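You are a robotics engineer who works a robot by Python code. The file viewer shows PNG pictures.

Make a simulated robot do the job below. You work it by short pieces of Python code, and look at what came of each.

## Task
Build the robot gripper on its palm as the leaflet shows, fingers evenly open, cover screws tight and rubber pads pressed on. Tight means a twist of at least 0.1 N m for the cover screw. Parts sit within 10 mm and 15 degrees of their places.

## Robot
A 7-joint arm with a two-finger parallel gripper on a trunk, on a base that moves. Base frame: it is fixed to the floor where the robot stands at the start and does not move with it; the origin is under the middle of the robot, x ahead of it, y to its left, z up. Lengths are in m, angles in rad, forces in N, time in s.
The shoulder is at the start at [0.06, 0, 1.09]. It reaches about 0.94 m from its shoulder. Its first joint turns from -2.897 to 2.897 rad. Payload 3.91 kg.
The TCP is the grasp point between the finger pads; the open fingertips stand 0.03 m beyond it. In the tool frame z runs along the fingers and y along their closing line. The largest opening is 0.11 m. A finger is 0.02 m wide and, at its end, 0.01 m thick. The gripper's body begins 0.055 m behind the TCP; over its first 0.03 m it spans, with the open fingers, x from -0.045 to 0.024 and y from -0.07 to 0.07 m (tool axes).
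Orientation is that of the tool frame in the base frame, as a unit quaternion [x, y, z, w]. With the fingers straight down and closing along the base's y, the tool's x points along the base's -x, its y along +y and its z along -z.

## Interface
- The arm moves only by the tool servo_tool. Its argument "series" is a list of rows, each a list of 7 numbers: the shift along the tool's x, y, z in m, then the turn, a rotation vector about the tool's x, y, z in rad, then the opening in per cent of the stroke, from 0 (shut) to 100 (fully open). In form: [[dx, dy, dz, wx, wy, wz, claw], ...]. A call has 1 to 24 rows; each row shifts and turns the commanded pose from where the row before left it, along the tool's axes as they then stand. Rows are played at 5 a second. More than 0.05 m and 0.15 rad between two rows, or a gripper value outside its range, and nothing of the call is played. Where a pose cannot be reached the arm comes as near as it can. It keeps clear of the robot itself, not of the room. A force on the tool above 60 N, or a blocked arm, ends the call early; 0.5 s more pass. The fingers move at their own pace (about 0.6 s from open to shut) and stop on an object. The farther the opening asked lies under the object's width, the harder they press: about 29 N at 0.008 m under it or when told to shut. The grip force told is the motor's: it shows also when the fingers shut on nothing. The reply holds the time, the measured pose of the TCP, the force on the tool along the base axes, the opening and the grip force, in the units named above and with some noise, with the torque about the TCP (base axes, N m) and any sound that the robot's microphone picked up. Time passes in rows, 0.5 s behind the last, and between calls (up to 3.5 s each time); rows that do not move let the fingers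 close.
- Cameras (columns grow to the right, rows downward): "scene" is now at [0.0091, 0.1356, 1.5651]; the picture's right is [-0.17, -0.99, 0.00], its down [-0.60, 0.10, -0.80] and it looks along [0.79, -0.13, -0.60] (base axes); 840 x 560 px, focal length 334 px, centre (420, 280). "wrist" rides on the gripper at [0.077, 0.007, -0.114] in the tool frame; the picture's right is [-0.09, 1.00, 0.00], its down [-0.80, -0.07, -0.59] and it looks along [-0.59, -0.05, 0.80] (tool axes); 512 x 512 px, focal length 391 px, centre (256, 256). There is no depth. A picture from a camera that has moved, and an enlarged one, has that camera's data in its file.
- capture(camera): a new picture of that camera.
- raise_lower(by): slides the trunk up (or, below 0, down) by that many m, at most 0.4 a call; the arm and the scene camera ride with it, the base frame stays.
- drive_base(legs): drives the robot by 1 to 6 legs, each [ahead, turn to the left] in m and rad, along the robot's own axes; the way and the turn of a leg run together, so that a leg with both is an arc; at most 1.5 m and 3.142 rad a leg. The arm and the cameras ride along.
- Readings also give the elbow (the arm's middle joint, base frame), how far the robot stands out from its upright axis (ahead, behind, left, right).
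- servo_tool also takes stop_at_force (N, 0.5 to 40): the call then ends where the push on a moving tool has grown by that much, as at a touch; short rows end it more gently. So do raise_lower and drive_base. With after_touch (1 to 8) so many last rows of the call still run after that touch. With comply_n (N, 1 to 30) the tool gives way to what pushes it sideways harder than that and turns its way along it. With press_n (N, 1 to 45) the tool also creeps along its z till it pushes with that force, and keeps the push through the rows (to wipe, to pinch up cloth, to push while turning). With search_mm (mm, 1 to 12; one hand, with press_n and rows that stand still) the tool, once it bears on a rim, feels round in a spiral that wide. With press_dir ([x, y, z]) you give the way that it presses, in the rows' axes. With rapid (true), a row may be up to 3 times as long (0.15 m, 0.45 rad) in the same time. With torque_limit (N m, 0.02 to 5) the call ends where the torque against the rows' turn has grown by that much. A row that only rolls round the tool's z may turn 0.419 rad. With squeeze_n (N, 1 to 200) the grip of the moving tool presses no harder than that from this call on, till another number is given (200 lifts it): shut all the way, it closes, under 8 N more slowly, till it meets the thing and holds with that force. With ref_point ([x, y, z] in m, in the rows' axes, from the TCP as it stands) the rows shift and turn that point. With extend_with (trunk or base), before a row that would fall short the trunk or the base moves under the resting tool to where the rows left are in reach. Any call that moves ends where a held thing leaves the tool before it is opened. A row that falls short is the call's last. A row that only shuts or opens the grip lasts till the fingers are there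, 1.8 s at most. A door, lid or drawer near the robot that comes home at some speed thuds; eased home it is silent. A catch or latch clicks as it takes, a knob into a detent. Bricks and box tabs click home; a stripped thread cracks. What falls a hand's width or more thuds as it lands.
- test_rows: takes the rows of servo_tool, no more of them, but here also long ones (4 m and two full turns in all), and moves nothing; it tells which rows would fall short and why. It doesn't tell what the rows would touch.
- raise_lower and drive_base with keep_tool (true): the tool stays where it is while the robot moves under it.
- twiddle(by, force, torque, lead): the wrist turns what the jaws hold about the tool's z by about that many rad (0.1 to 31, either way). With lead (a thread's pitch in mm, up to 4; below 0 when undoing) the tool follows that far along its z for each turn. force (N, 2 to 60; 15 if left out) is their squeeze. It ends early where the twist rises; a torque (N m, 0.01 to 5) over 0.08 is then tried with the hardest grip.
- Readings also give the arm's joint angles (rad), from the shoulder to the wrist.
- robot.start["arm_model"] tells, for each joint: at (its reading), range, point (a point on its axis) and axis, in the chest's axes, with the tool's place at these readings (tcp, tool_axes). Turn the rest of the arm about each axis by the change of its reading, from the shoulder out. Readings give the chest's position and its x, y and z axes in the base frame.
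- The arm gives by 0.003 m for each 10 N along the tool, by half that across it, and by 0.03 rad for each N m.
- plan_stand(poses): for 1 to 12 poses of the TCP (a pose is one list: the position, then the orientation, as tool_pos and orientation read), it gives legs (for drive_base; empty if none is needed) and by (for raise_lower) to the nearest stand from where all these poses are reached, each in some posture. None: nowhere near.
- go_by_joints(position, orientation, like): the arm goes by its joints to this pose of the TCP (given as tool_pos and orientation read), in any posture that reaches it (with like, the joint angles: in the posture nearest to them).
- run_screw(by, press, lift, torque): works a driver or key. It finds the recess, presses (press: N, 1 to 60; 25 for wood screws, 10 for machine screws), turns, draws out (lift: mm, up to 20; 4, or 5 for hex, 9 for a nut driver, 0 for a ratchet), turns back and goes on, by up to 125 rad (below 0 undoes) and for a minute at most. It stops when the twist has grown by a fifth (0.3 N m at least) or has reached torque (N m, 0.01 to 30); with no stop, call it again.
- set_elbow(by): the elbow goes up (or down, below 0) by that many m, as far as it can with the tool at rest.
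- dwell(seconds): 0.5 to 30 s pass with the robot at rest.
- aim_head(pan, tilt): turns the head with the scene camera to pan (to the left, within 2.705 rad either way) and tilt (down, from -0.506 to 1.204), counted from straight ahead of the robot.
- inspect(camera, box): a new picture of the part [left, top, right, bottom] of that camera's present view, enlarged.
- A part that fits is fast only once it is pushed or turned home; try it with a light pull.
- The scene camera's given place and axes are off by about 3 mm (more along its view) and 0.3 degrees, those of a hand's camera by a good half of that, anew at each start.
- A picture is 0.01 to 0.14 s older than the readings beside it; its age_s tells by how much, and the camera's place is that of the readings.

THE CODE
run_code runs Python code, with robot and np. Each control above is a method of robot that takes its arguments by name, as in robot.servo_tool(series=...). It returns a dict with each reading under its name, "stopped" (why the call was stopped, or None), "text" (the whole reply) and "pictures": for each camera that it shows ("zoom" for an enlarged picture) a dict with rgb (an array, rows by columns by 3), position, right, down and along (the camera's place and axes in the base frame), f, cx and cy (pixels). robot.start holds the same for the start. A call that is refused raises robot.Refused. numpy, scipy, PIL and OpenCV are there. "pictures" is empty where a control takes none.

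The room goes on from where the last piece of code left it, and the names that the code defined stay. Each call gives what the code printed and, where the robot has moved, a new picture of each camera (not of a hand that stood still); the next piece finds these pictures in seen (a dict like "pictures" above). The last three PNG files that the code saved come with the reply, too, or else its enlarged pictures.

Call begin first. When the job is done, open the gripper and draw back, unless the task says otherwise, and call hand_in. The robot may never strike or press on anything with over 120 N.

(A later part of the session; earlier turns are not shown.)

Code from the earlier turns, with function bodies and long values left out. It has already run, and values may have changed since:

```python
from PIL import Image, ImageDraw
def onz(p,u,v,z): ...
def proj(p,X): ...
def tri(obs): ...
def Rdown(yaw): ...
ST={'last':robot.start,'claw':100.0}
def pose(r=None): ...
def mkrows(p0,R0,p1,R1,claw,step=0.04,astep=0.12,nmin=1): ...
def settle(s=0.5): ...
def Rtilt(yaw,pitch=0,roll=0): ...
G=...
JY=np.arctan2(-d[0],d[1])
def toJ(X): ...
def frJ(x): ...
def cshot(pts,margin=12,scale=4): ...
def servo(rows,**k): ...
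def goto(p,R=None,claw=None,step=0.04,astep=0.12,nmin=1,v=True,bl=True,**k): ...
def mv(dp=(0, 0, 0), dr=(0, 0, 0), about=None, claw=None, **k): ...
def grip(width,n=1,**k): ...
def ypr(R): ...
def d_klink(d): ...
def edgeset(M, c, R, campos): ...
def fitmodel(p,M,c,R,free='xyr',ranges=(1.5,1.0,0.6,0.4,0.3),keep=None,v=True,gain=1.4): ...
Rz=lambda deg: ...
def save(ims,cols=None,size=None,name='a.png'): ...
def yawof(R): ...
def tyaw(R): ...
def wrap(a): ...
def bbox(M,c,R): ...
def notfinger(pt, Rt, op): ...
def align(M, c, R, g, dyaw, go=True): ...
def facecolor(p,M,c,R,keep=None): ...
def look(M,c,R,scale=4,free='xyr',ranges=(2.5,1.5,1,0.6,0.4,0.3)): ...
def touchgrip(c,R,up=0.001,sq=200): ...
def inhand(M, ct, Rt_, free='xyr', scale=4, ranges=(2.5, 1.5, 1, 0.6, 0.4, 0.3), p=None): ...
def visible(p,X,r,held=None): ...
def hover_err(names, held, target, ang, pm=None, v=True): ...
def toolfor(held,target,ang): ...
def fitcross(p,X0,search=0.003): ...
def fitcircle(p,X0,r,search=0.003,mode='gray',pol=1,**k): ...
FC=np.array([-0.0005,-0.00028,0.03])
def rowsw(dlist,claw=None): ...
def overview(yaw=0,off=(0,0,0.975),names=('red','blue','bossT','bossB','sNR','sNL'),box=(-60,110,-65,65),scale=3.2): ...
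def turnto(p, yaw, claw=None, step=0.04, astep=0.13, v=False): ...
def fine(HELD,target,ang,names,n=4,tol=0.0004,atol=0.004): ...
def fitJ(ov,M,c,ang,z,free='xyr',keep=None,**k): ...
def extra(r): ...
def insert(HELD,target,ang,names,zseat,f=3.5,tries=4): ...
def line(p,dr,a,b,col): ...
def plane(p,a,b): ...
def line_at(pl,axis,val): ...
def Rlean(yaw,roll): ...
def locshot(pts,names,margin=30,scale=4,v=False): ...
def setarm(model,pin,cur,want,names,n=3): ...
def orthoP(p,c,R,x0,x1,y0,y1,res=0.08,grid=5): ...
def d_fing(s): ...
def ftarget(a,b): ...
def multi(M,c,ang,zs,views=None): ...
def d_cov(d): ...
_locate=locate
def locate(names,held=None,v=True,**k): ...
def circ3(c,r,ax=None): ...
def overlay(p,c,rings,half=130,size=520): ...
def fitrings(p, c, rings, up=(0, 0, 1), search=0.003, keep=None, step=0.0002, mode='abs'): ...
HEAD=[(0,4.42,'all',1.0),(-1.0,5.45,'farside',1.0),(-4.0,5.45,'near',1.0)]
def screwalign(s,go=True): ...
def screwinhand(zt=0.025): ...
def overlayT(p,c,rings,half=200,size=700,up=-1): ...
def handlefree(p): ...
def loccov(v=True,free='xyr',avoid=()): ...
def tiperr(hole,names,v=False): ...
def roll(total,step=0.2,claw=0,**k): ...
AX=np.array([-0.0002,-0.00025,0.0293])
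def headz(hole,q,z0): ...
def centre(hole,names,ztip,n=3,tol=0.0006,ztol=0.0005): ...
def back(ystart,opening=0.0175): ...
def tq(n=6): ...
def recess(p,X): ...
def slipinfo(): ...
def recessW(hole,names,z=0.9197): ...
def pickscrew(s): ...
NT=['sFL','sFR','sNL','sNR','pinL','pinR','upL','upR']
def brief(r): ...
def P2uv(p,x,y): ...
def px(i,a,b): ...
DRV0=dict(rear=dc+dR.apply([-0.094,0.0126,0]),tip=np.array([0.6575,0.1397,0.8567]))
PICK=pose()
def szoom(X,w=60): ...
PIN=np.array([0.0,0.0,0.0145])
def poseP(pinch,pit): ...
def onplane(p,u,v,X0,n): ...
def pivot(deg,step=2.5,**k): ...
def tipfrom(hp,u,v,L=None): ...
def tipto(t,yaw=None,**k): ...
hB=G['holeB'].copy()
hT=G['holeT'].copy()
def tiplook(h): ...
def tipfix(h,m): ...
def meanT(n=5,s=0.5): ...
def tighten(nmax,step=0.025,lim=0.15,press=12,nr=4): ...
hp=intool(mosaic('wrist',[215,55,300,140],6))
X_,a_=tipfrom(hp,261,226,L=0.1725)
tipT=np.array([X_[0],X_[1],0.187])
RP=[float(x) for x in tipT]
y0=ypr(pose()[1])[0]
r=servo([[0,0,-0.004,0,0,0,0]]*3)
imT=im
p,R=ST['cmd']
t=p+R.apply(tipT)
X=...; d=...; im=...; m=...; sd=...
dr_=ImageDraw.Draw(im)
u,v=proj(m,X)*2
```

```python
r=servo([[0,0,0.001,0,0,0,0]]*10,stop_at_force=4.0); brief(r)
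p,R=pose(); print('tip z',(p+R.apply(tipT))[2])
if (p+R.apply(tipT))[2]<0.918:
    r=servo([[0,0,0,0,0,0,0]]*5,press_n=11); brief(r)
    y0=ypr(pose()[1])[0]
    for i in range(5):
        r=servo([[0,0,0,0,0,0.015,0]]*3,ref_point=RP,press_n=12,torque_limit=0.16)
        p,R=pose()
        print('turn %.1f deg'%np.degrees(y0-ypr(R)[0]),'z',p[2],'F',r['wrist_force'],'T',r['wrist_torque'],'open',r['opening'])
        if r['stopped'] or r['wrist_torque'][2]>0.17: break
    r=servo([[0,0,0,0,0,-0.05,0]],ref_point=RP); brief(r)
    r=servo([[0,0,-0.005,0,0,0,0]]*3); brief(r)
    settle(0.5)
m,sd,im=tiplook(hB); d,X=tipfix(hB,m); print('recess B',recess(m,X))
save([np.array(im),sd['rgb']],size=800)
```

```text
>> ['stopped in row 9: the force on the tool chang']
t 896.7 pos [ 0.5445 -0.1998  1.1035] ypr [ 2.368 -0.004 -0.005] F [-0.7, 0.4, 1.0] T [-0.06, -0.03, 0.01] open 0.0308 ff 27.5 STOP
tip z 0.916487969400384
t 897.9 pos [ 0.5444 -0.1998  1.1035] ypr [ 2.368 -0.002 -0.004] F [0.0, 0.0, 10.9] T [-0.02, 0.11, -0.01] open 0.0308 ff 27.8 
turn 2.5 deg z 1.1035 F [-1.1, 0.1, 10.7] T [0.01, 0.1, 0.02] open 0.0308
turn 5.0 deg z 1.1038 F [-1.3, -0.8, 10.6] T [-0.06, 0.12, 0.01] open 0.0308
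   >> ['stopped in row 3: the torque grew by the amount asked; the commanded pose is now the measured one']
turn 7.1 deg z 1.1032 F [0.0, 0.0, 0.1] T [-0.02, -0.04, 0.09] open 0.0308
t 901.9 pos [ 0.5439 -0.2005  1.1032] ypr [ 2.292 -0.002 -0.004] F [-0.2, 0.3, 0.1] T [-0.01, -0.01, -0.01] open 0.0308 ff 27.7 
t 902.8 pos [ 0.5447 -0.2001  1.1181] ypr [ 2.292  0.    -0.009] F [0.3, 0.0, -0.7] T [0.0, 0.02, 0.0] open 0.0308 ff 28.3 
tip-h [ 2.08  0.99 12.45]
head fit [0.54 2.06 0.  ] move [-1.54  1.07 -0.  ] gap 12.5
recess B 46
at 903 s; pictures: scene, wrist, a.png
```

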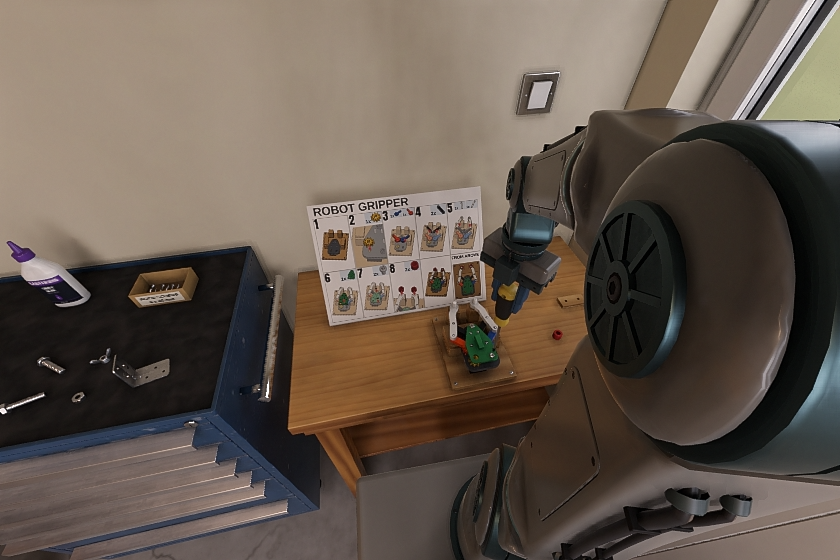

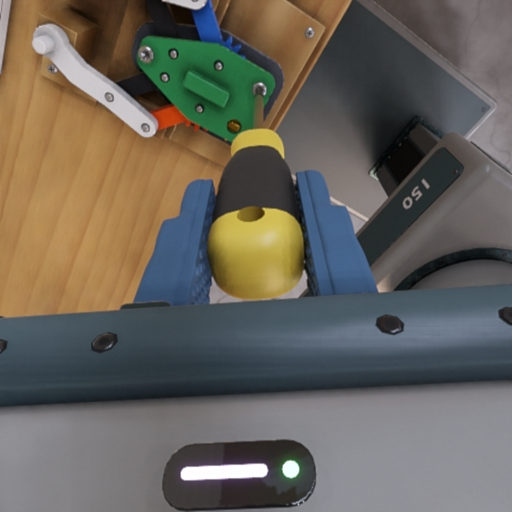

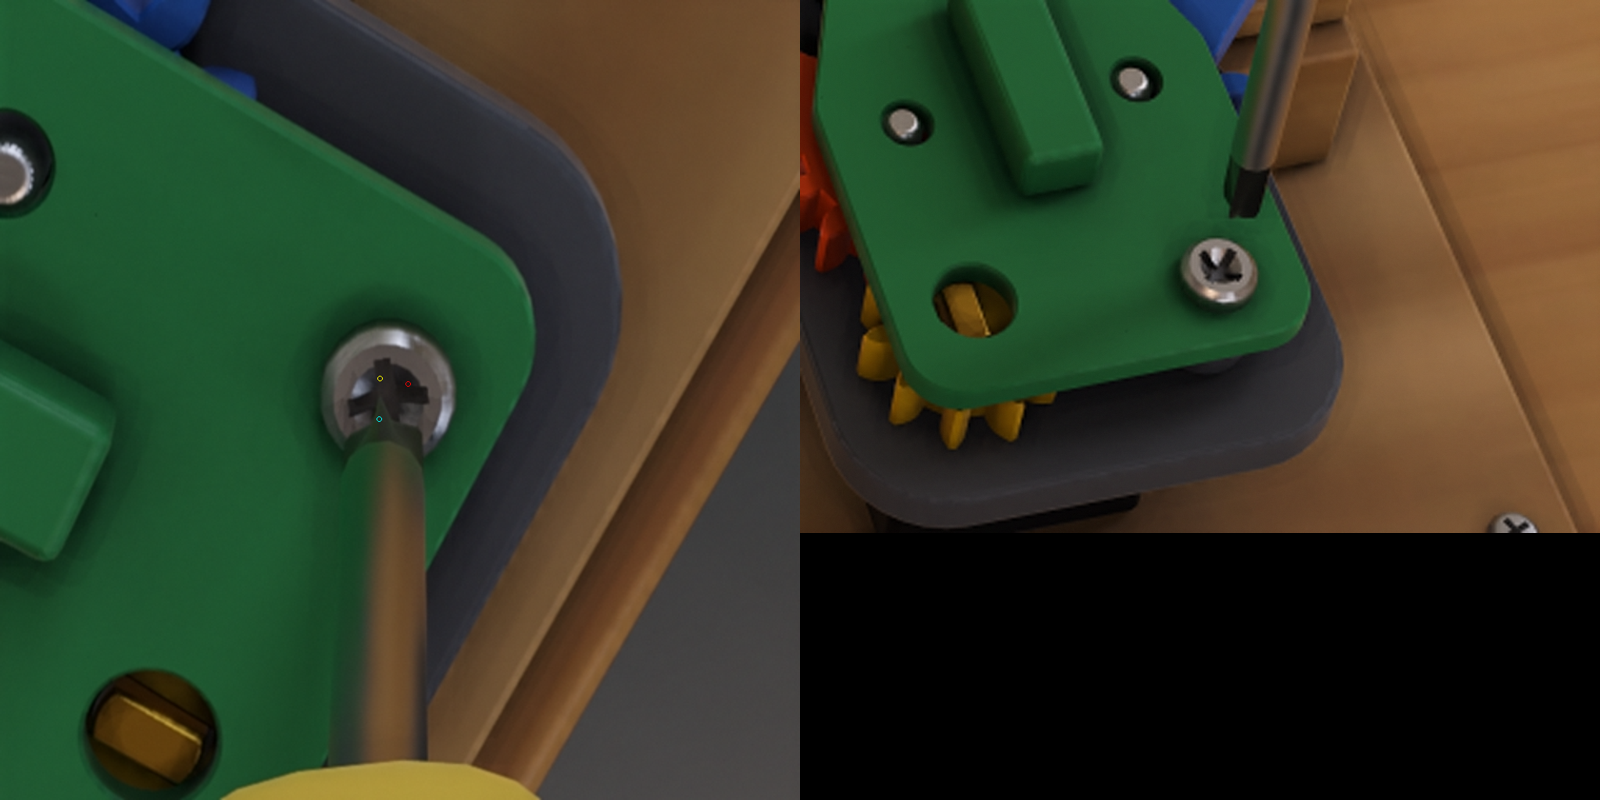

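```python
print(DRV0, PICK)
p,R=ST['cmd']; t=p+R.apply(tipT)
tipto([t[0],t[1],0.98],yaw=tyaw(R))
YB=1.663; ST['yaw']=YB
TIP0=np.array([0.6545,0.1397,0.850])
R1=Rtilt(YB,np.radians(-35))
p1=TIP0+[0,0,0.13]-R1.apply(tipT); p2=TIP0+[0,0,0.012]-R1.apply(tipT)
p,R=ST['cmd']
rows=mkrows(p,R,p1,R1,0,0.03,0.1)+mkrows(p1,R1,p2,R1,0,0.04,0.1)
print(len(rows),robot.test_rows(series=rows)['text'])
r=goto(p1,R1,step=0.03,astep=0.1)
```

```text
{'rear': array([ 0.6756, -0.0648,  0.866 ]), 'tip': array([0.6575, 0.1397, 0.8567])} (array([ 0.6722, -0.0333,  0.8803]), Rotation.from_matrix(array([[ 0.0918, -0.9958, -0.003 ],
                            [-0.9958, -0.0918,  0.0027],
                            [-0.003 ,  0.0027, -1.    ]])))
t 904.3 pos [ 0.5445 -0.2002  1.1677] ypr [ 2.292 -0.002 -0.004] F [0.9, 0.0, -1.2] T [0.0, 0.01, 0.02] open 0.0308 ff 27.3 
12 every row is in reach
t 906.6 pos [0.6684 0.037  1.132 ] ypr [ 1.659 -0.61   0.008] F [-0.5, 1.0, -0.7] T [-0.03, -0.02, -0.01] open 0.0308 ff 27.9
at 907 s; pictures: scene, wrist
```

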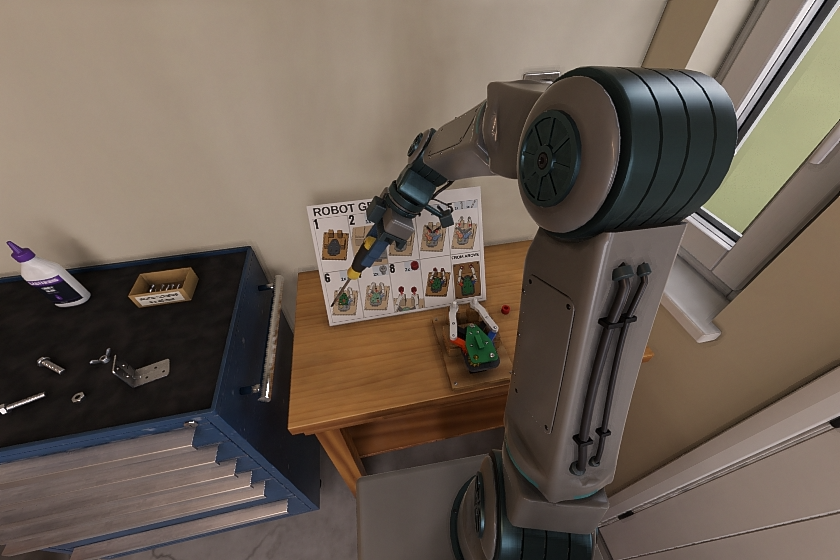

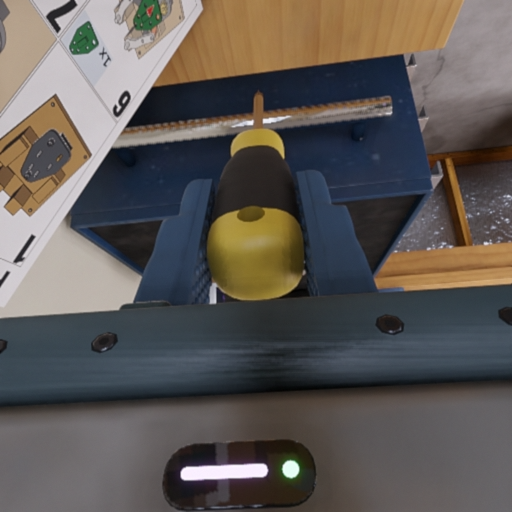

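```python
r=goto(p2,R1,step=0.03)
settle(0.4)
r=mv([0,0,-0.02],step=0.002,stop_at_force=2.5)
p,R=pose(); print('tip',p+R.apply(tipT))
grip(0,2,squeeze_n=15)
for i in range(5):
    r=pivot(7.0,step=2.4)
    if abs(r['wrist_force'][2])>10 or r['stopped']: break
p,R=pose()
sd=szoom(p+[0,0.05,-0.07],70)
save([sd['rgb']])
```

```text
t 907.9 pos [0.6628 0.0349 1.0168] ypr [ 1.667 -0.609 -0.004] F [0.6, 0.4, -1.1] T [-0.01, -0.01, 0.03] open 0.0308 ff 27.5 
Traceback (most recent call last):
  File "code121", line 2, in <module>
    settle(0.4)
    ~~~~~~^^^^^
  File "code11", line 26, in settle
    return upd(robot.dwell(seconds=s))
               ~~~~~~~~~~~^^^^^^^^^^^
Refused: 0.4 is not a number from 0.5 to 30
at 908 s; pictures: scene, wrist
```

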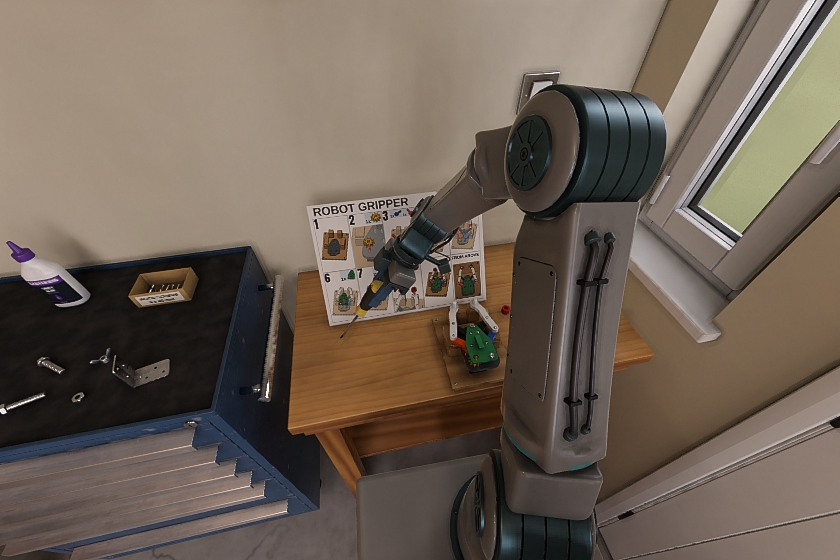

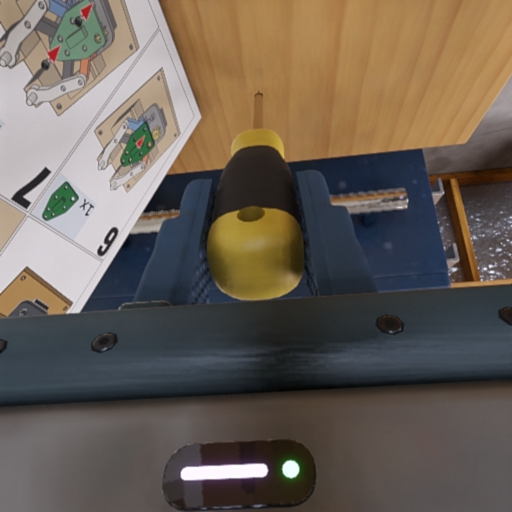

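```python
r=mv([0,0,-0.02],step=0.002,stop_at_force=2.5)
p,R=pose(); print('tip',p+R.apply(tipT))
grip(0,2,squeeze_n=15)
for i in range(5):
    r=pivot(7.0,step=2.4)
    if abs(r['wrist_force'][2])>10 or r['stopped']: break
p,R=pose()
sd=szoom(p+[0,0.05,-0.07],70)
save([sd['rgb']])
```

```text
>> ['stopped in row 9: the force on the tool chang']
t 910.1 pos [0.6658 0.0349 1.0037] ypr [ 1.667 -0.617 -0.002] F [0.3, -0.3, -0.3] T [0.04, 0.01, 0.0] open 0.0308 ff 27.0 STOP
tip [0.6545 0.1408 0.85  ]
t 910.6 pos [0.6639 0.0346 1.0055] ypr [ 1.669 -0.607 -0.001] F [-0.2, -1.1, 0.0] T [0.02, 0.0, -0.04] open 0.0311 ff 15.9 
t 911.6 pos [0.6661 0.0363 1.0067] ypr [ 1.661 -0.498  0.006] F [0.3, 0.0, 2.7] T [0.33, 0.11, 0.04] open 0.0315 ff 16.1 
t 912.6 pos [0.6646 0.0377 1.008 ] ypr [ 1.669 -0.379  0.004] F [-0.1, -0.1, 2.2] T [0.24, 0.13, 0.05] open 0.0315 ff 15.9 
t 913.4 pos [0.6651 0.0395 1.0096] ypr [ 1.666 -0.257  0.003] F [0.0, -0.1, 5.4] T [0.36, 0.18, 0.11] open 0.0317 ff 17.1 
t 914.4 pos [0.6642 0.0411 1.0104] ypr [ 1.664 -0.128  0.003] F [-0.7, -1.9, 5.4] T [0.25, 0.17, 0.14] open 0.0315 ff 16.3 
t 915.3 pos [0.6643 0.0439 1.0102] ypr [ 1.666 -0.01   0.001] F [-0.5, -0.8, 4.0] T [0.26, 0.07, 0.01] open 0.0319 ff 16.6
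at 915 s; pictures: scene, wrist, a.png
```

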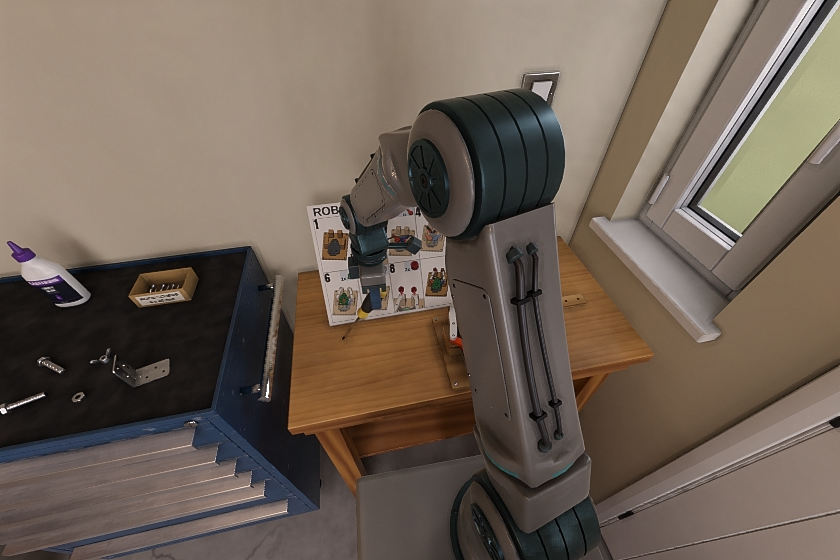

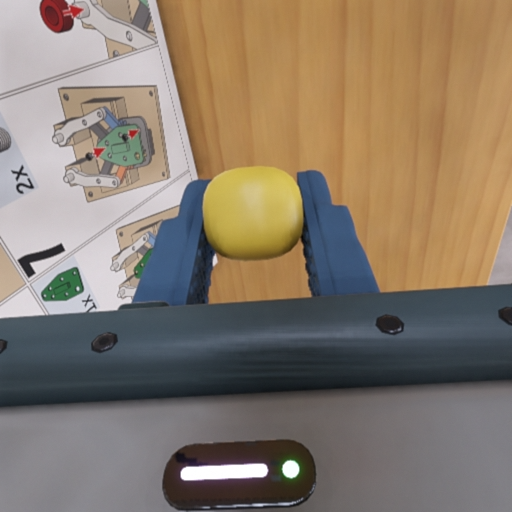

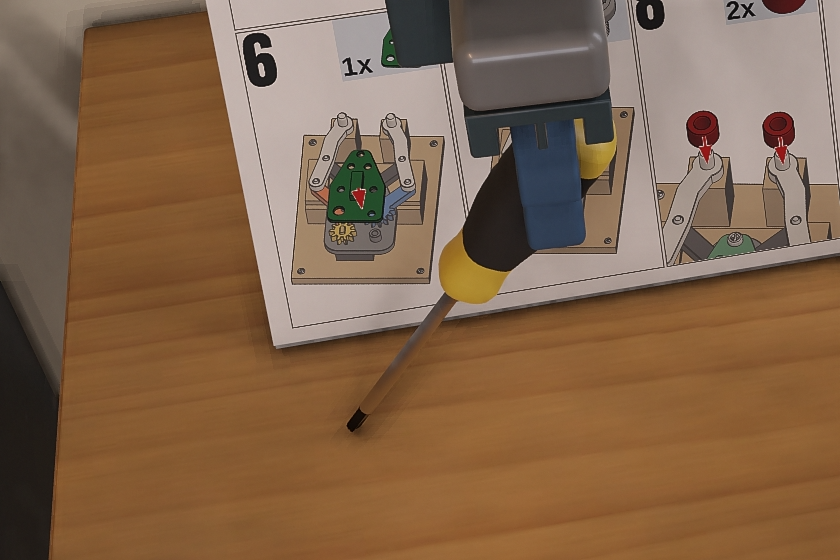

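```python
p,R=ST['cmd']; Rb_=Rdown(YB); hd=np.array([np.cos(YB),np.sin(YB),0])
pin0=p+R.apply(PIN); a0=np.arccos((pin0[2]-0.8505)/0.173); tp_=pin0+hd*0.173*np.sin(a0); tp_[2]=0.8505
print(np.degrees(a0),tp_)
angs=np.linspace(a0,np.radians(80),7)[1:]
for a in angs:
    pin=tp_-hd*0.173*np.sin(a)+[0,0,0.173*np.cos(a)]
    r=goto(pin-Rb_.apply(PIN),Rb_,step=0.008,bl=False)
    if abs(r['wrist_force'][2])>10 or r['stopped']: break
p,R=pose()
sd=szoom(p+[0,0.07,-0.0],70)
save([sd['rgb']])
```

```text
35.195704708602605 [0.6559 0.1425 0.8505]
t 916.4 pos [0.6659 0.0253 0.9941] ypr [ 1.666 -0.004 -0.002] F [-0.5, -0.9, 1.6] T [0.21, -0.03, -0.03] open 0.0314 ff 16.0 
t 917.3 pos [0.6666 0.0101 0.9781] ypr [ 1.666 -0.004 -0.002] F [1.0, -1.4, 2.5] T [0.23, -0.08, -0.06] open 0.0314 ff 16.5 
t 918.3 pos [ 0.6675 -0.0018  0.9611] ypr [ 1.663 -0.004  0.001] F [0.2, 0.8, 0.9] T [0.22, -0.04, -0.07] open 0.0314 ff 16.1 
t 919.4 pos [ 0.6687 -0.0126  0.9399] ypr [ 1.666 -0.003  0.003] F [1.6, -0.8, 1.0] T [0.22, 0.01, -0.06] open 0.0316 ff 16.1 
t 920.3 pos [ 0.6692 -0.0205  0.9186] ypr [ 1.666 -0.003  0.003] F [0.2, 0.3, 1.3] T [0.24, -0.02, -0.06] open 0.0315 ff 15.8 
t 921.2 pos [ 0.6699 -0.027   0.8965] ypr [ 1.663 -0.001  0.001] F [1.2, -0.6, 1.0] T [0.22, -0.01, -0.11] open 0.0316 ff 16.1
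at 921 s; pictures: scene, wrist, a.png
```

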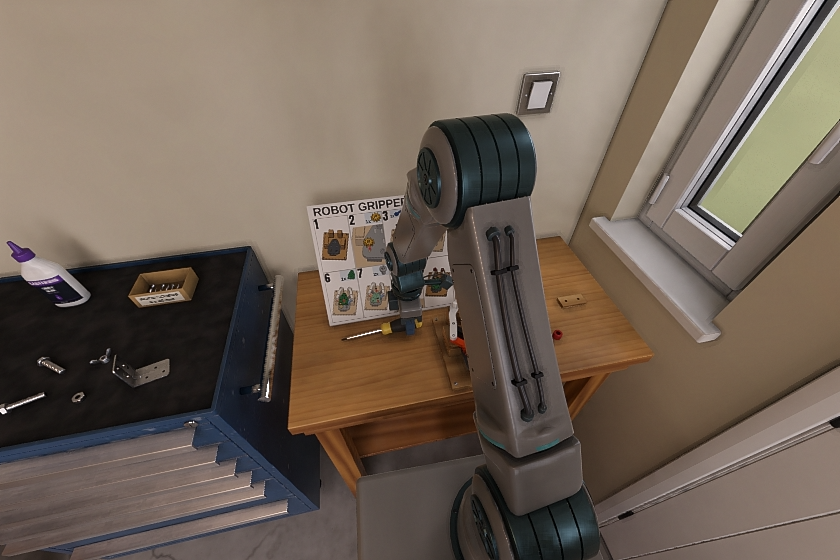

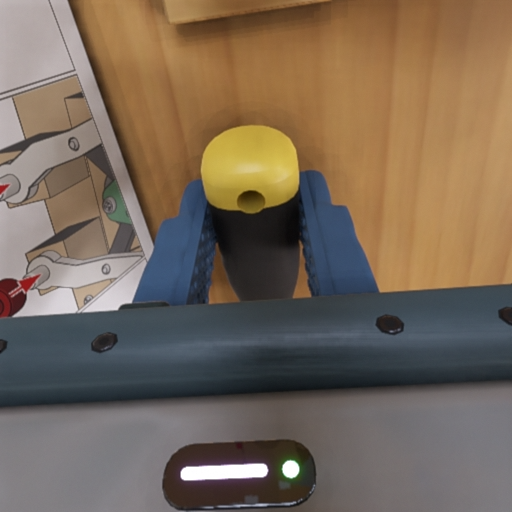

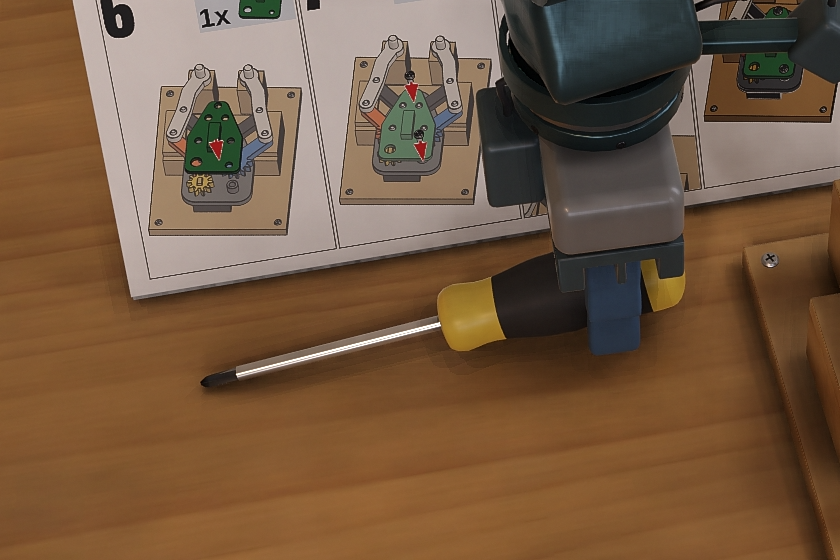

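```python
p,R=ST['cmd']
r=goto([p[0],p[1]-0.002,0.8805],Rb_,step=0.002,stop_at_force=4.0,bl=False)
settle(0.5)
grip(0.044,3)
settle(0.5)
r=mv([0,0,0.06],step=0.015)
r=mv([-0.02,0,0.06])
sd=szoom(np.array([0.665,0.04,0.86]),70)
im=Image.fromarray(sd['rgb']); d=ImageDraw.Draw(im)
for X in DRV0.values():
    u,v=proj(sd,X)+[8,-6]; d.ellipse([u-4,v-4,u+4,v+4],outline='cyan')
im.save('a.png')
```

```text
t 923.3 pos [ 0.6708 -0.0283  0.8831] ypr [1.664 0.001 0.001] F [0.0, -1.0, -0.5] T [0.21, 0.02, 0.06] open 0.0316 ff 15.6 
t 924.7 pos [ 0.6708 -0.0279  0.8828] ypr [1.664 0.01  0.005] F [-0.2, 0.3, -0.3] T [0.0, 0.0, 0.01] open 0.0443 ff 0.1 
t 926.4 pos [ 0.6719 -0.0284  0.9436] ypr [1.664 0.01  0.002] F [-0.1, 0.1, -0.1] T [-0.02, 0.02, 0.03] open 0.0443 ff 0.1 
t 927.3 pos [ 0.6513 -0.0283  1.0039] ypr [1.664 0.01  0.002] F [0.5, -0.1, -0.6] T [0.03, 0.03, -0.02] open 0.0443 ff 0.1
at 927 s; pictures: scene, wrist, a.png
```

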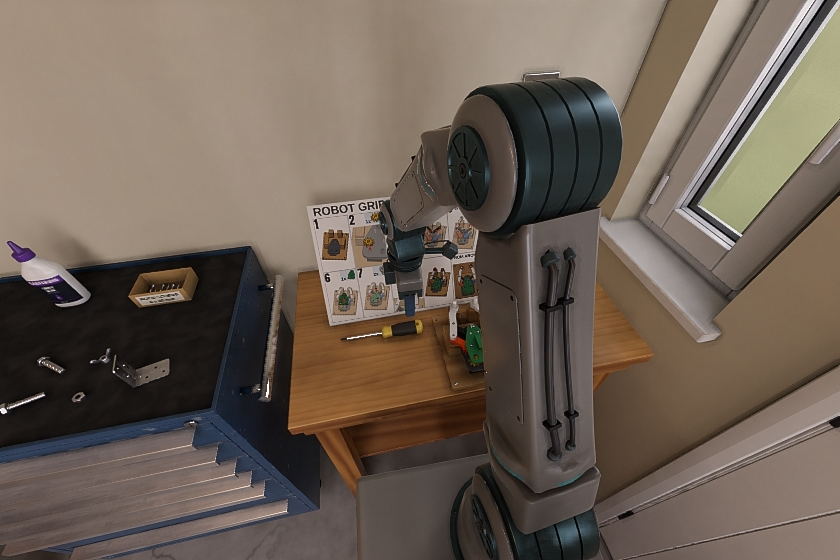

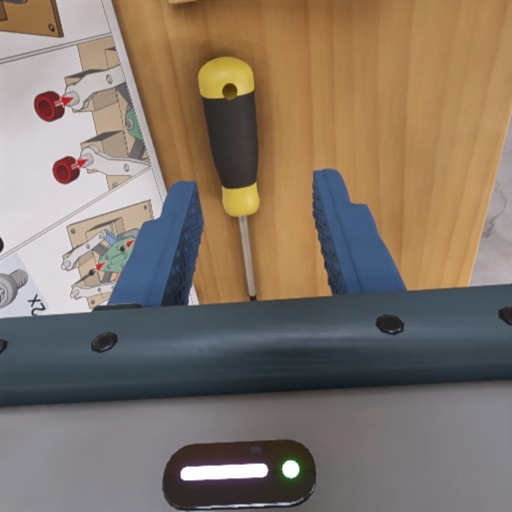

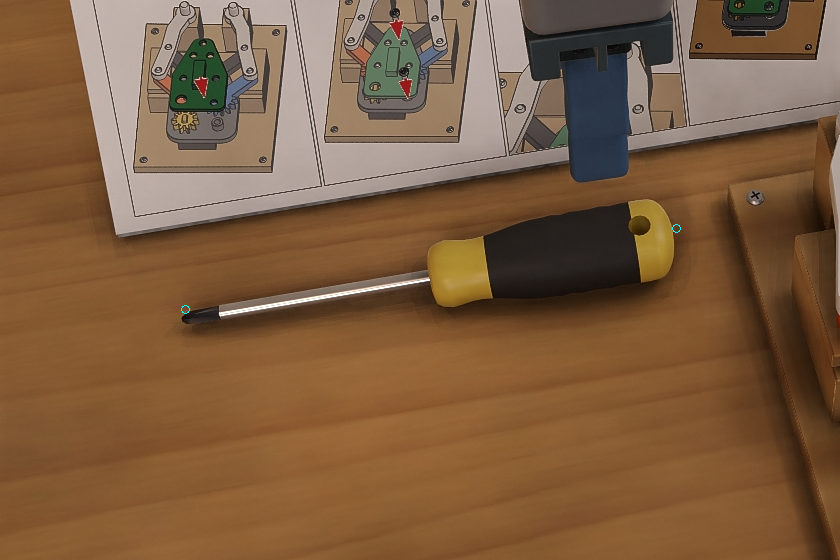

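```python
print(HEAD, FC, AX); print({k:(np.round(toJ(v)*1000,1)) for k,v in G.items()})
r=goto([0.63,-0.12,1.03],Rdown(YB),claw=40)
r=goto([0.66,-0.31,0.99],Rdown(1.70)); ST['yaw']=1.70
z8=robot.inspect(camera='scene',box=[385,245,490,315])['pictures']['zoom']
save([z8['rgb']])
```

```text
[(0, 4.42, 'all', 1.0), (-1.0, 5.45, 'farside', 1.0), (-4.0, 5.45, 'near', 1.0)] [-0.0005 -0.0003  0.03  ] [-0.0002 -0.0003  0.0293]
{'red': array([ 32.1,  49.7, 900.2]), 'blue': array([ 32.1, -49.7, 900.2]), 'pinL': array([ -0. ,  17.7, 916.4]), 'pinR': array([  0. , -17.7, 916.4]), 'upL': array([ 32.2,   9.1, 916.4]), 'upR': array([ 32.2,  -9.1, 916.4]), 'bossT': array([ 49.4,  -0. , 910.2]), 'bossB': array([-34.3, -18.2, 910.5]), 'shaft': array([-30.1,  17.6, 912. ]), 'sNR': array([-55.4, -65.6, 863.7]), 'sNL': array([-55.3,  65.6, 863.4]), 'sFR': array([125.7, -65.4, 864.1]), 'sFL': array([126. ,  65.5, 863.8]), 'holeB': array([-34.3, -18.2, 915. ]), 'holeT': array([ 49.5,  -0. , 915. ])}
t 928.3 pos [ 0.6293 -0.1203  1.033 ] ypr [1.664 0.008 0.003] F [-0.2, -0.6, 0.3] T [-0.04, 0.01, 0.01] open 0.0443 ff 0.0 
t 930.1 pos [ 0.6602 -0.3117  0.9935] ypr [ 1.695  0.002 -0.004] F [-0.3, 0.8, 0.9] T [-0.03, 0.03, -0.07] open 0.0443 ff 0.0
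at 930 s; pictures: scene, wrist, a.png
```

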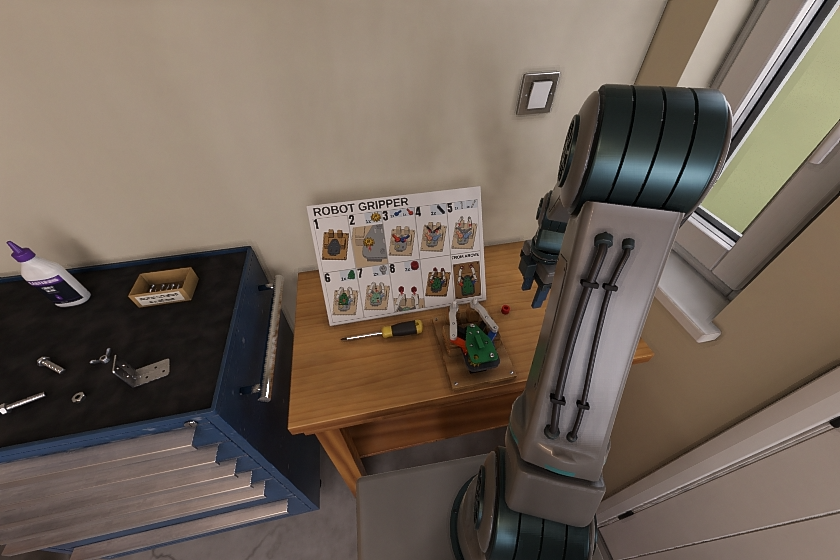

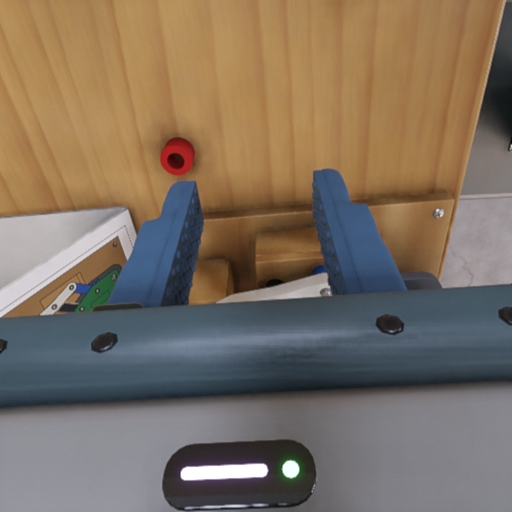

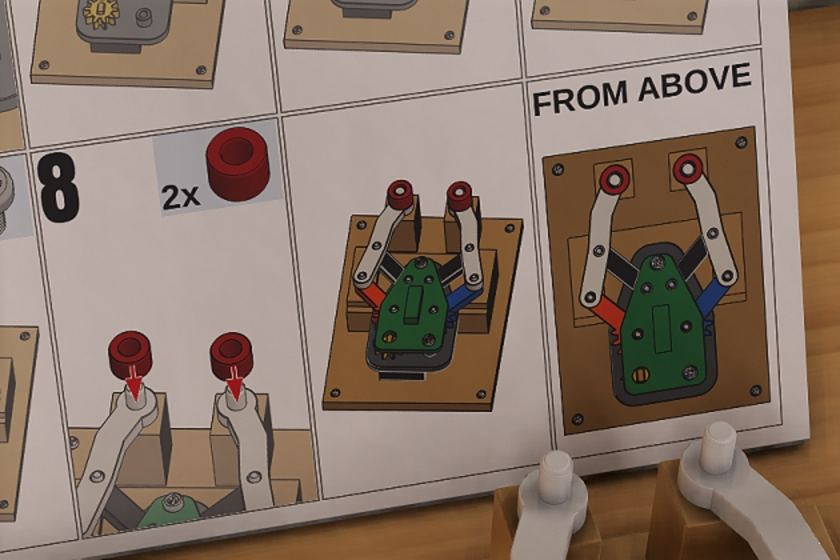

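```python
P1=np.array([0.711,-0.290,0.866])
r=goto([0.709,-0.285,0.94],Rdown(1.70),claw=40); settle()
v1=cshot([P1,P1-[0,0,0.016]],margin=28,scale=4)
r=goto([0.70,-0.27,0.975],Rdown(0.6),claw=40); settle()
v2=cshot([P1,P1-[0,0,0.016]],margin=28,scale=4)
for v_ in (v1,v2): print(v_['rgb'].shape,proj(v_,P1))
save([v1['rgb'],v2['rgb']],size=800)
```

```text
t 931.6 pos [ 0.7083 -0.2839  0.9433] ypr [1.702 0.001 0.004] F [-0.7, -0.1, -1.0] T [0.01, 0.04, 0.01] open 0.0443 ff 0.1 
t 934.6 pos [ 0.6996 -0.2691  0.9751] ypr [ 0.601 -0.002 -0.001] F [0.3, -0.3, 0.1] T [-0.01, 0.02, -0.04] open 0.0443 ff 0.1 
(512, 512, 3) [253.7077 276.954 ]
(512, 512, 3) [251.1313 273.9511]
at 935 s; pictures: scene, wrist, a.png
```

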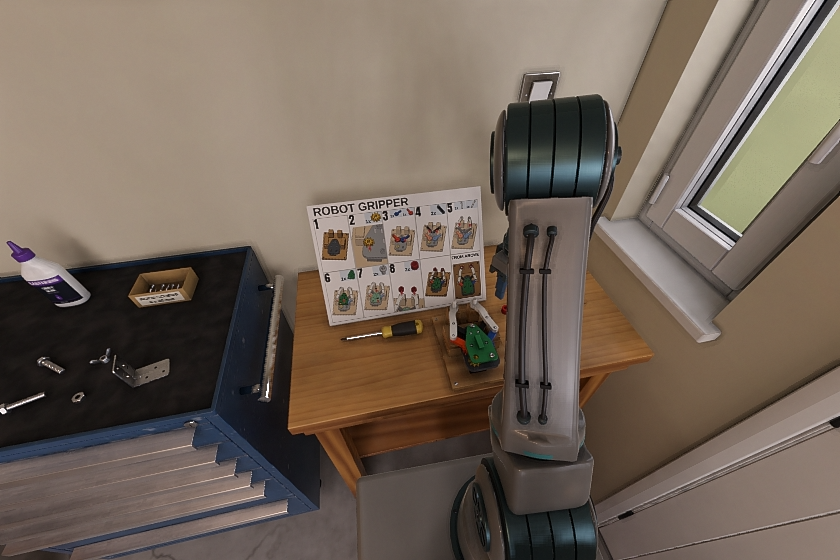

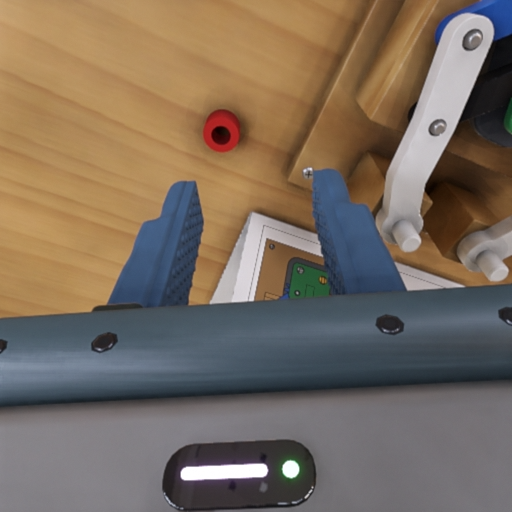

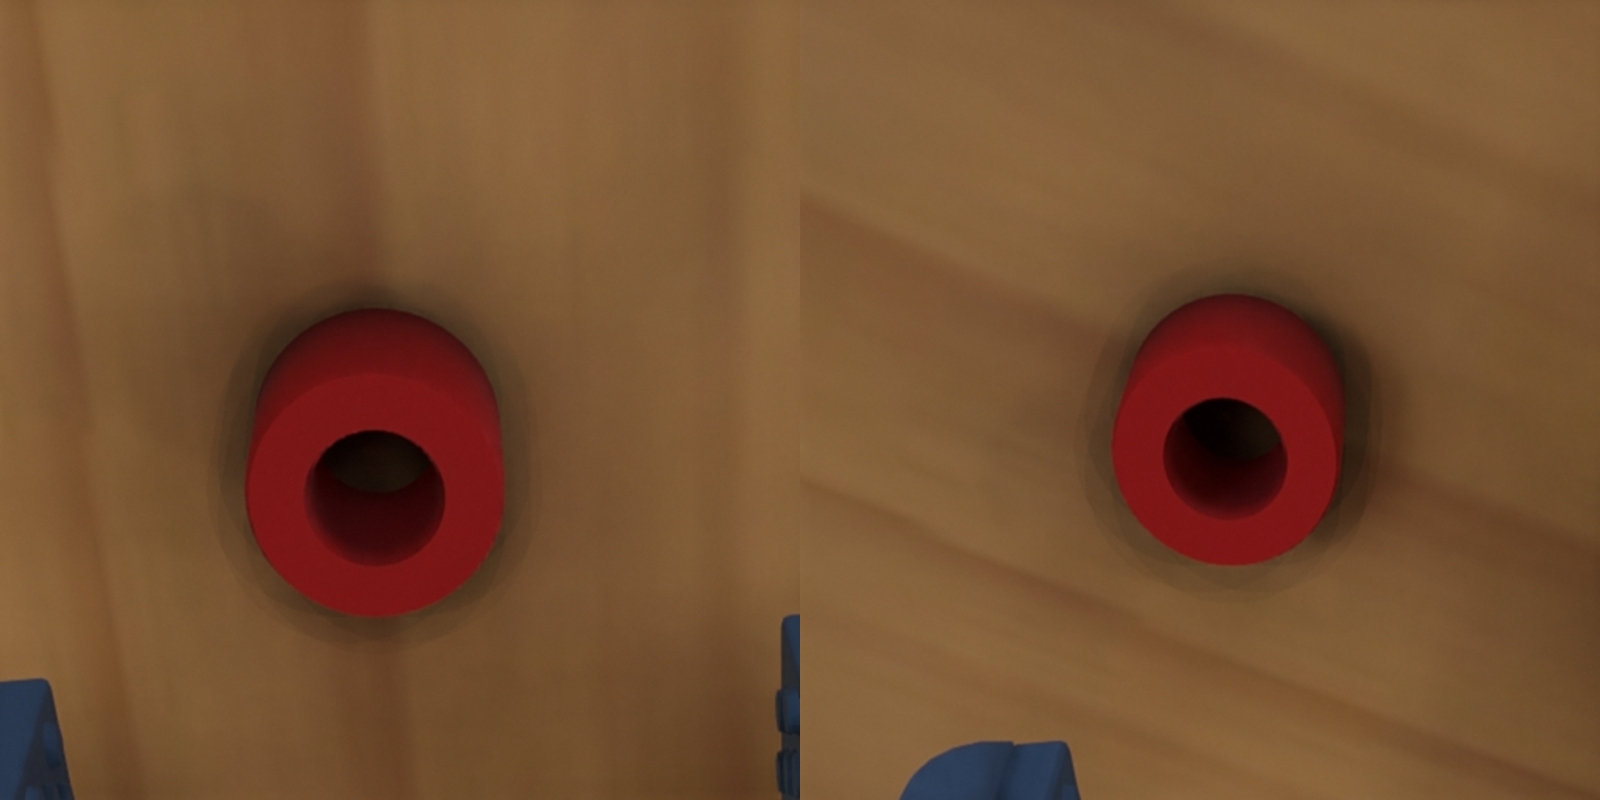

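```python
def P2(v_,pts,z): return np.array([onz(v_,a*0.64,b*0.64,z) for a,b in pts])
for h in (0.014,0.015,0.016,0.017):
    out=[]
    for v_,hole,outer,bt in ((v1,[(305,496),(445,496),(375,430),(375,566)],[(246,492),(504,492),(375,617)],(375,308)),(v2,[(363,458),(487,458),(425,398),(425,520)],[(312,452),(538,458),(422,566)],(432,294))):
        A=P2(v_,hole,0.85+h); B=P2(v_,outer,0.85+h); c=A.mean(0); C=P2(v_,[bt],0.85)[0]
        out.append((c[:2].round(4),round(np.linalg.norm(A[0]-A[1])*1000,2),round(np.linalg.norm(A[2]-A[3])*1000,2),round(np.linalg.norm(B[0]-B[1])*1000,2),round(np.linalg.norm(B[2]-c)*2000,2),round(np.linalg.norm((C-c)[:2])*2000,2)))
    print(h,out)
```

```text
0.014 [(array([ 0.7125, -0.2838]), np.float64(11.37), np.float64(11.47), np.float64(20.93), np.float64(20.75), np.float64(21.78)), (array([ 0.7128, -0.286 ]), np.float64(11.47), np.float64(11.45), np.float64(20.87), np.float64(20.67), np.float64(21.76))]
0.015 [(array([ 0.7125, -0.2842]), np.float64(11.31), np.float64(11.41), np.float64(20.82), np.float64(20.65), np.float64(21.0)), (array([ 0.7124, -0.2861]), np.float64(11.42), np.float64(11.4), np.float64(20.77), np.float64(20.57), np.float64(21.05))]
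0.016 [(array([ 0.7125, -0.2846]), np.float64(11.25), np.float64(11.35), np.float64(20.71), np.float64(20.54), np.float64(20.22)), (array([ 0.7121, -0.2861]), np.float64(11.37), np.float64(11.35), np.float64(20.68), np.float64(20.48), np.float64(20.35))]
0.017 [(array([ 0.7125, -0.285 ]), np.float64(11.19), np.float64(11.29), np.float64(20.6), np.float64(20.43), np.float64(19.43)), (array([ 0.7117, -0.2862]), np.float64(11.32), np.float64(11.29), np.float64(20.59), np.float64(20.39), np.float64(19.65))]
at 935 s; pictures: none, as the robot has not moved
```

```python
PEG={'R':frJ([0.1134,-0.0266,0.936]),'L':frJ([0.1123,0.0259,0.936])}
PV=[]
for yaw,off in ((0,(0.125,0,1.0)),(90,(0.105,0.03,1.0)),(-60,(0.105,-0.03,1.0))):
    goto(frJ(off),Rdown(JY+np.radians(yaw)),claw=100,v=False); settle()
    q,im=_locate(NT)
    ms={}
    for k_,X in PEG.items():
        m=cshot([X,X-[0,0,0.016]],margin=20,scale=5); m.update({k:q[k] for k in ('position','right','down','along')}); ms[k_]=m
        print(yaw,k_,m['rgb'].shape,proj(m,X).round(1))
    PV.append(ms)
save([ms[k_]['rgb'] for k_ in 'RL' for ms in PV],cols=3,size=512)
```

```text
locate ['sFL', 'sFR'] corr [-0.48  0.32  0.54 -0.43 -0.98  1.27] res mm [-0.03  0.01  0.02 -0.  ]
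0 R (512, 512, 3) [252.4 282.6]
0 L (512, 512, 3) [275.5 272.7]
locate ['sFL', 'sNL', 'pinL', 'pinR', 'upL', 'upR'] corr [-0.22  0.76  1.11 -0.3  -1.58 -1.05] res mm [-0.01 -0.01 -0.01  0.02 -0.07 -0.15 -0.13  0.05  0.15 -0.03  0.19  0.01]
90 R (512, 512, 3) [257.2 138. ]
90 L (512, 512, 3) [257.6 277.7]
locate ['sFR', 'pinR', 'upR'] corr [ 1.54 -0.01  0.77  0.29  1.11 -0.25] res mm [ 0.   -0.01 -0.    0.05 -0.05 -0.  ]
-60 R (512, 512, 3) [244.6 288. ]
-60 L (512, 512, 3) [249.2 266.9]
at 946 s; pictures: scene, wrist, a.png
```

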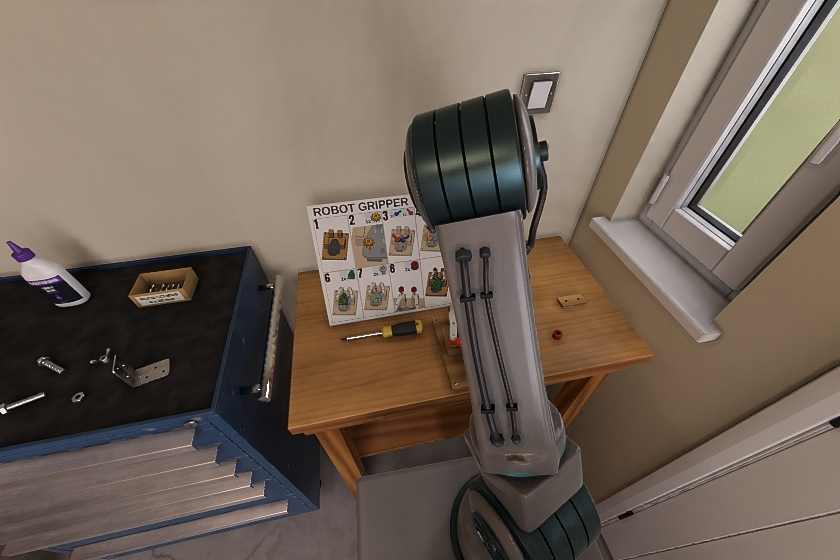

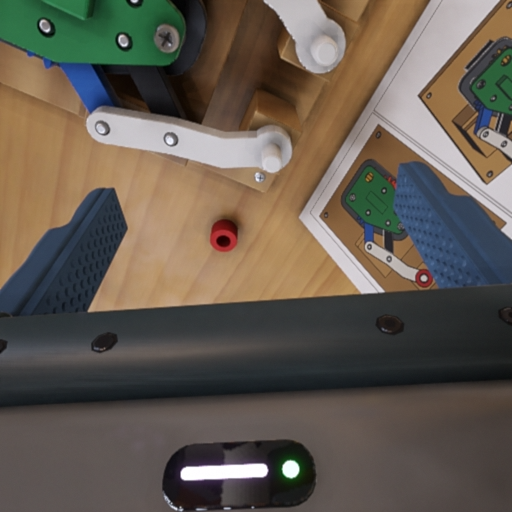

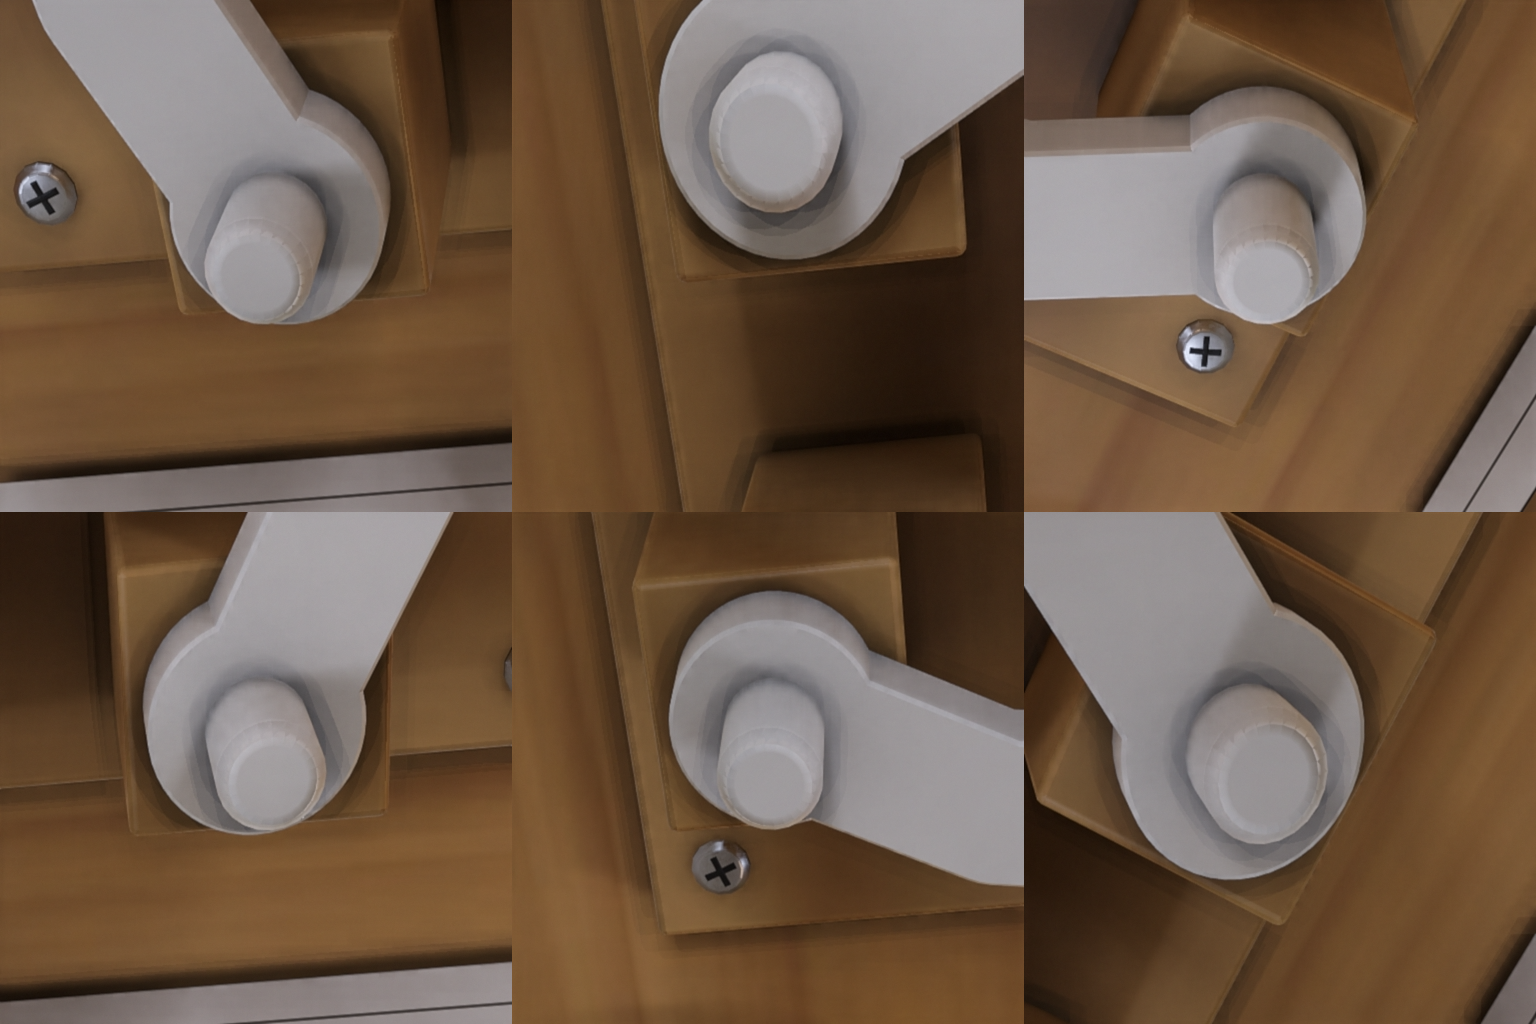

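```python
uvs={'R':[(254,279),(264,145),(240,285)],'L':[(272,271),(259,271),(248,273)]}
vis=[]
for k_ in 'RL':
    X,e=tri([(PV[i][k_],*uvs[k_][i]) for i in range(3)]); print(k_,(toJ(X)*1000).round(2),np.round(np.array(e)*1000,2))
    PEG[k_]=X
    for i in range(3):
        best=None
        for rr in np.arange(10,12.1,0.25):
            c,s_,im=fitrings(PV[i][k_],X*[1,1,0]+[0,0,0.9197],[(0,rr,'far',1.0),(-6,rr,'near',0.0)],search=0.0012)
            if best is None or s_>best[0]: best=(s_,rr,c,im)
        print('   disk r',best[1],(toJ(best[2])*1000).round(2),round(best[0],3)); 
        b2=None
        for rr in np.arange(3.5,5.6,0.25):
            c,s_,im=fitrings(PV[i][k_],X,[(0,rr,'all',1.0)],search=0.0008)
            if b2 is None or s_>b2[0]: b2=(s_,rr,c,im)
        print('   top r',b2[1],(toJ(b2[2])*1000).round(2),round(b2[0],3)); vis+= [best[3],b2[3]]
save([np.array(v_) for v_ in vis],cols=4,size=400)
```

```text
R [112.78 -26.2  936.82] [0.03 0.1  0.1 ]
   disk r 10.5 [113.48 -26.56 919.7 ] 0.064
   top r 4.5 [112.47 -26.26 936.82] 0.047
   disk r 10.5 [113.24 -26.28 919.7 ] 0.07
   top r 5.0 [113.04 -26.54 936.82] 0.05
   disk r 10.25 [113.55 -26.97 919.7 ] 0.049
   top r 4.5 [112.6  -25.92 936.82] 0.052
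L [112.29  25.5  935.65] [0.13 0.19 0.22]
   disk r 10.75 [112.25  25.64 919.7 ] 0.068
   top r 5.0 [111.67  25.56 935.65] 0.048
   disk r 10.25 [112.73  26.22 919.7 ] 0.049
   top r 5.0 [112.18  25.13 935.65] 0.042
   disk r 10.5 [112.07  25.51 919.7 ] 0.07
   top r 5.0 [111.81  25.7  935.65] 0.047
at 946 s; pictures: a.png
```

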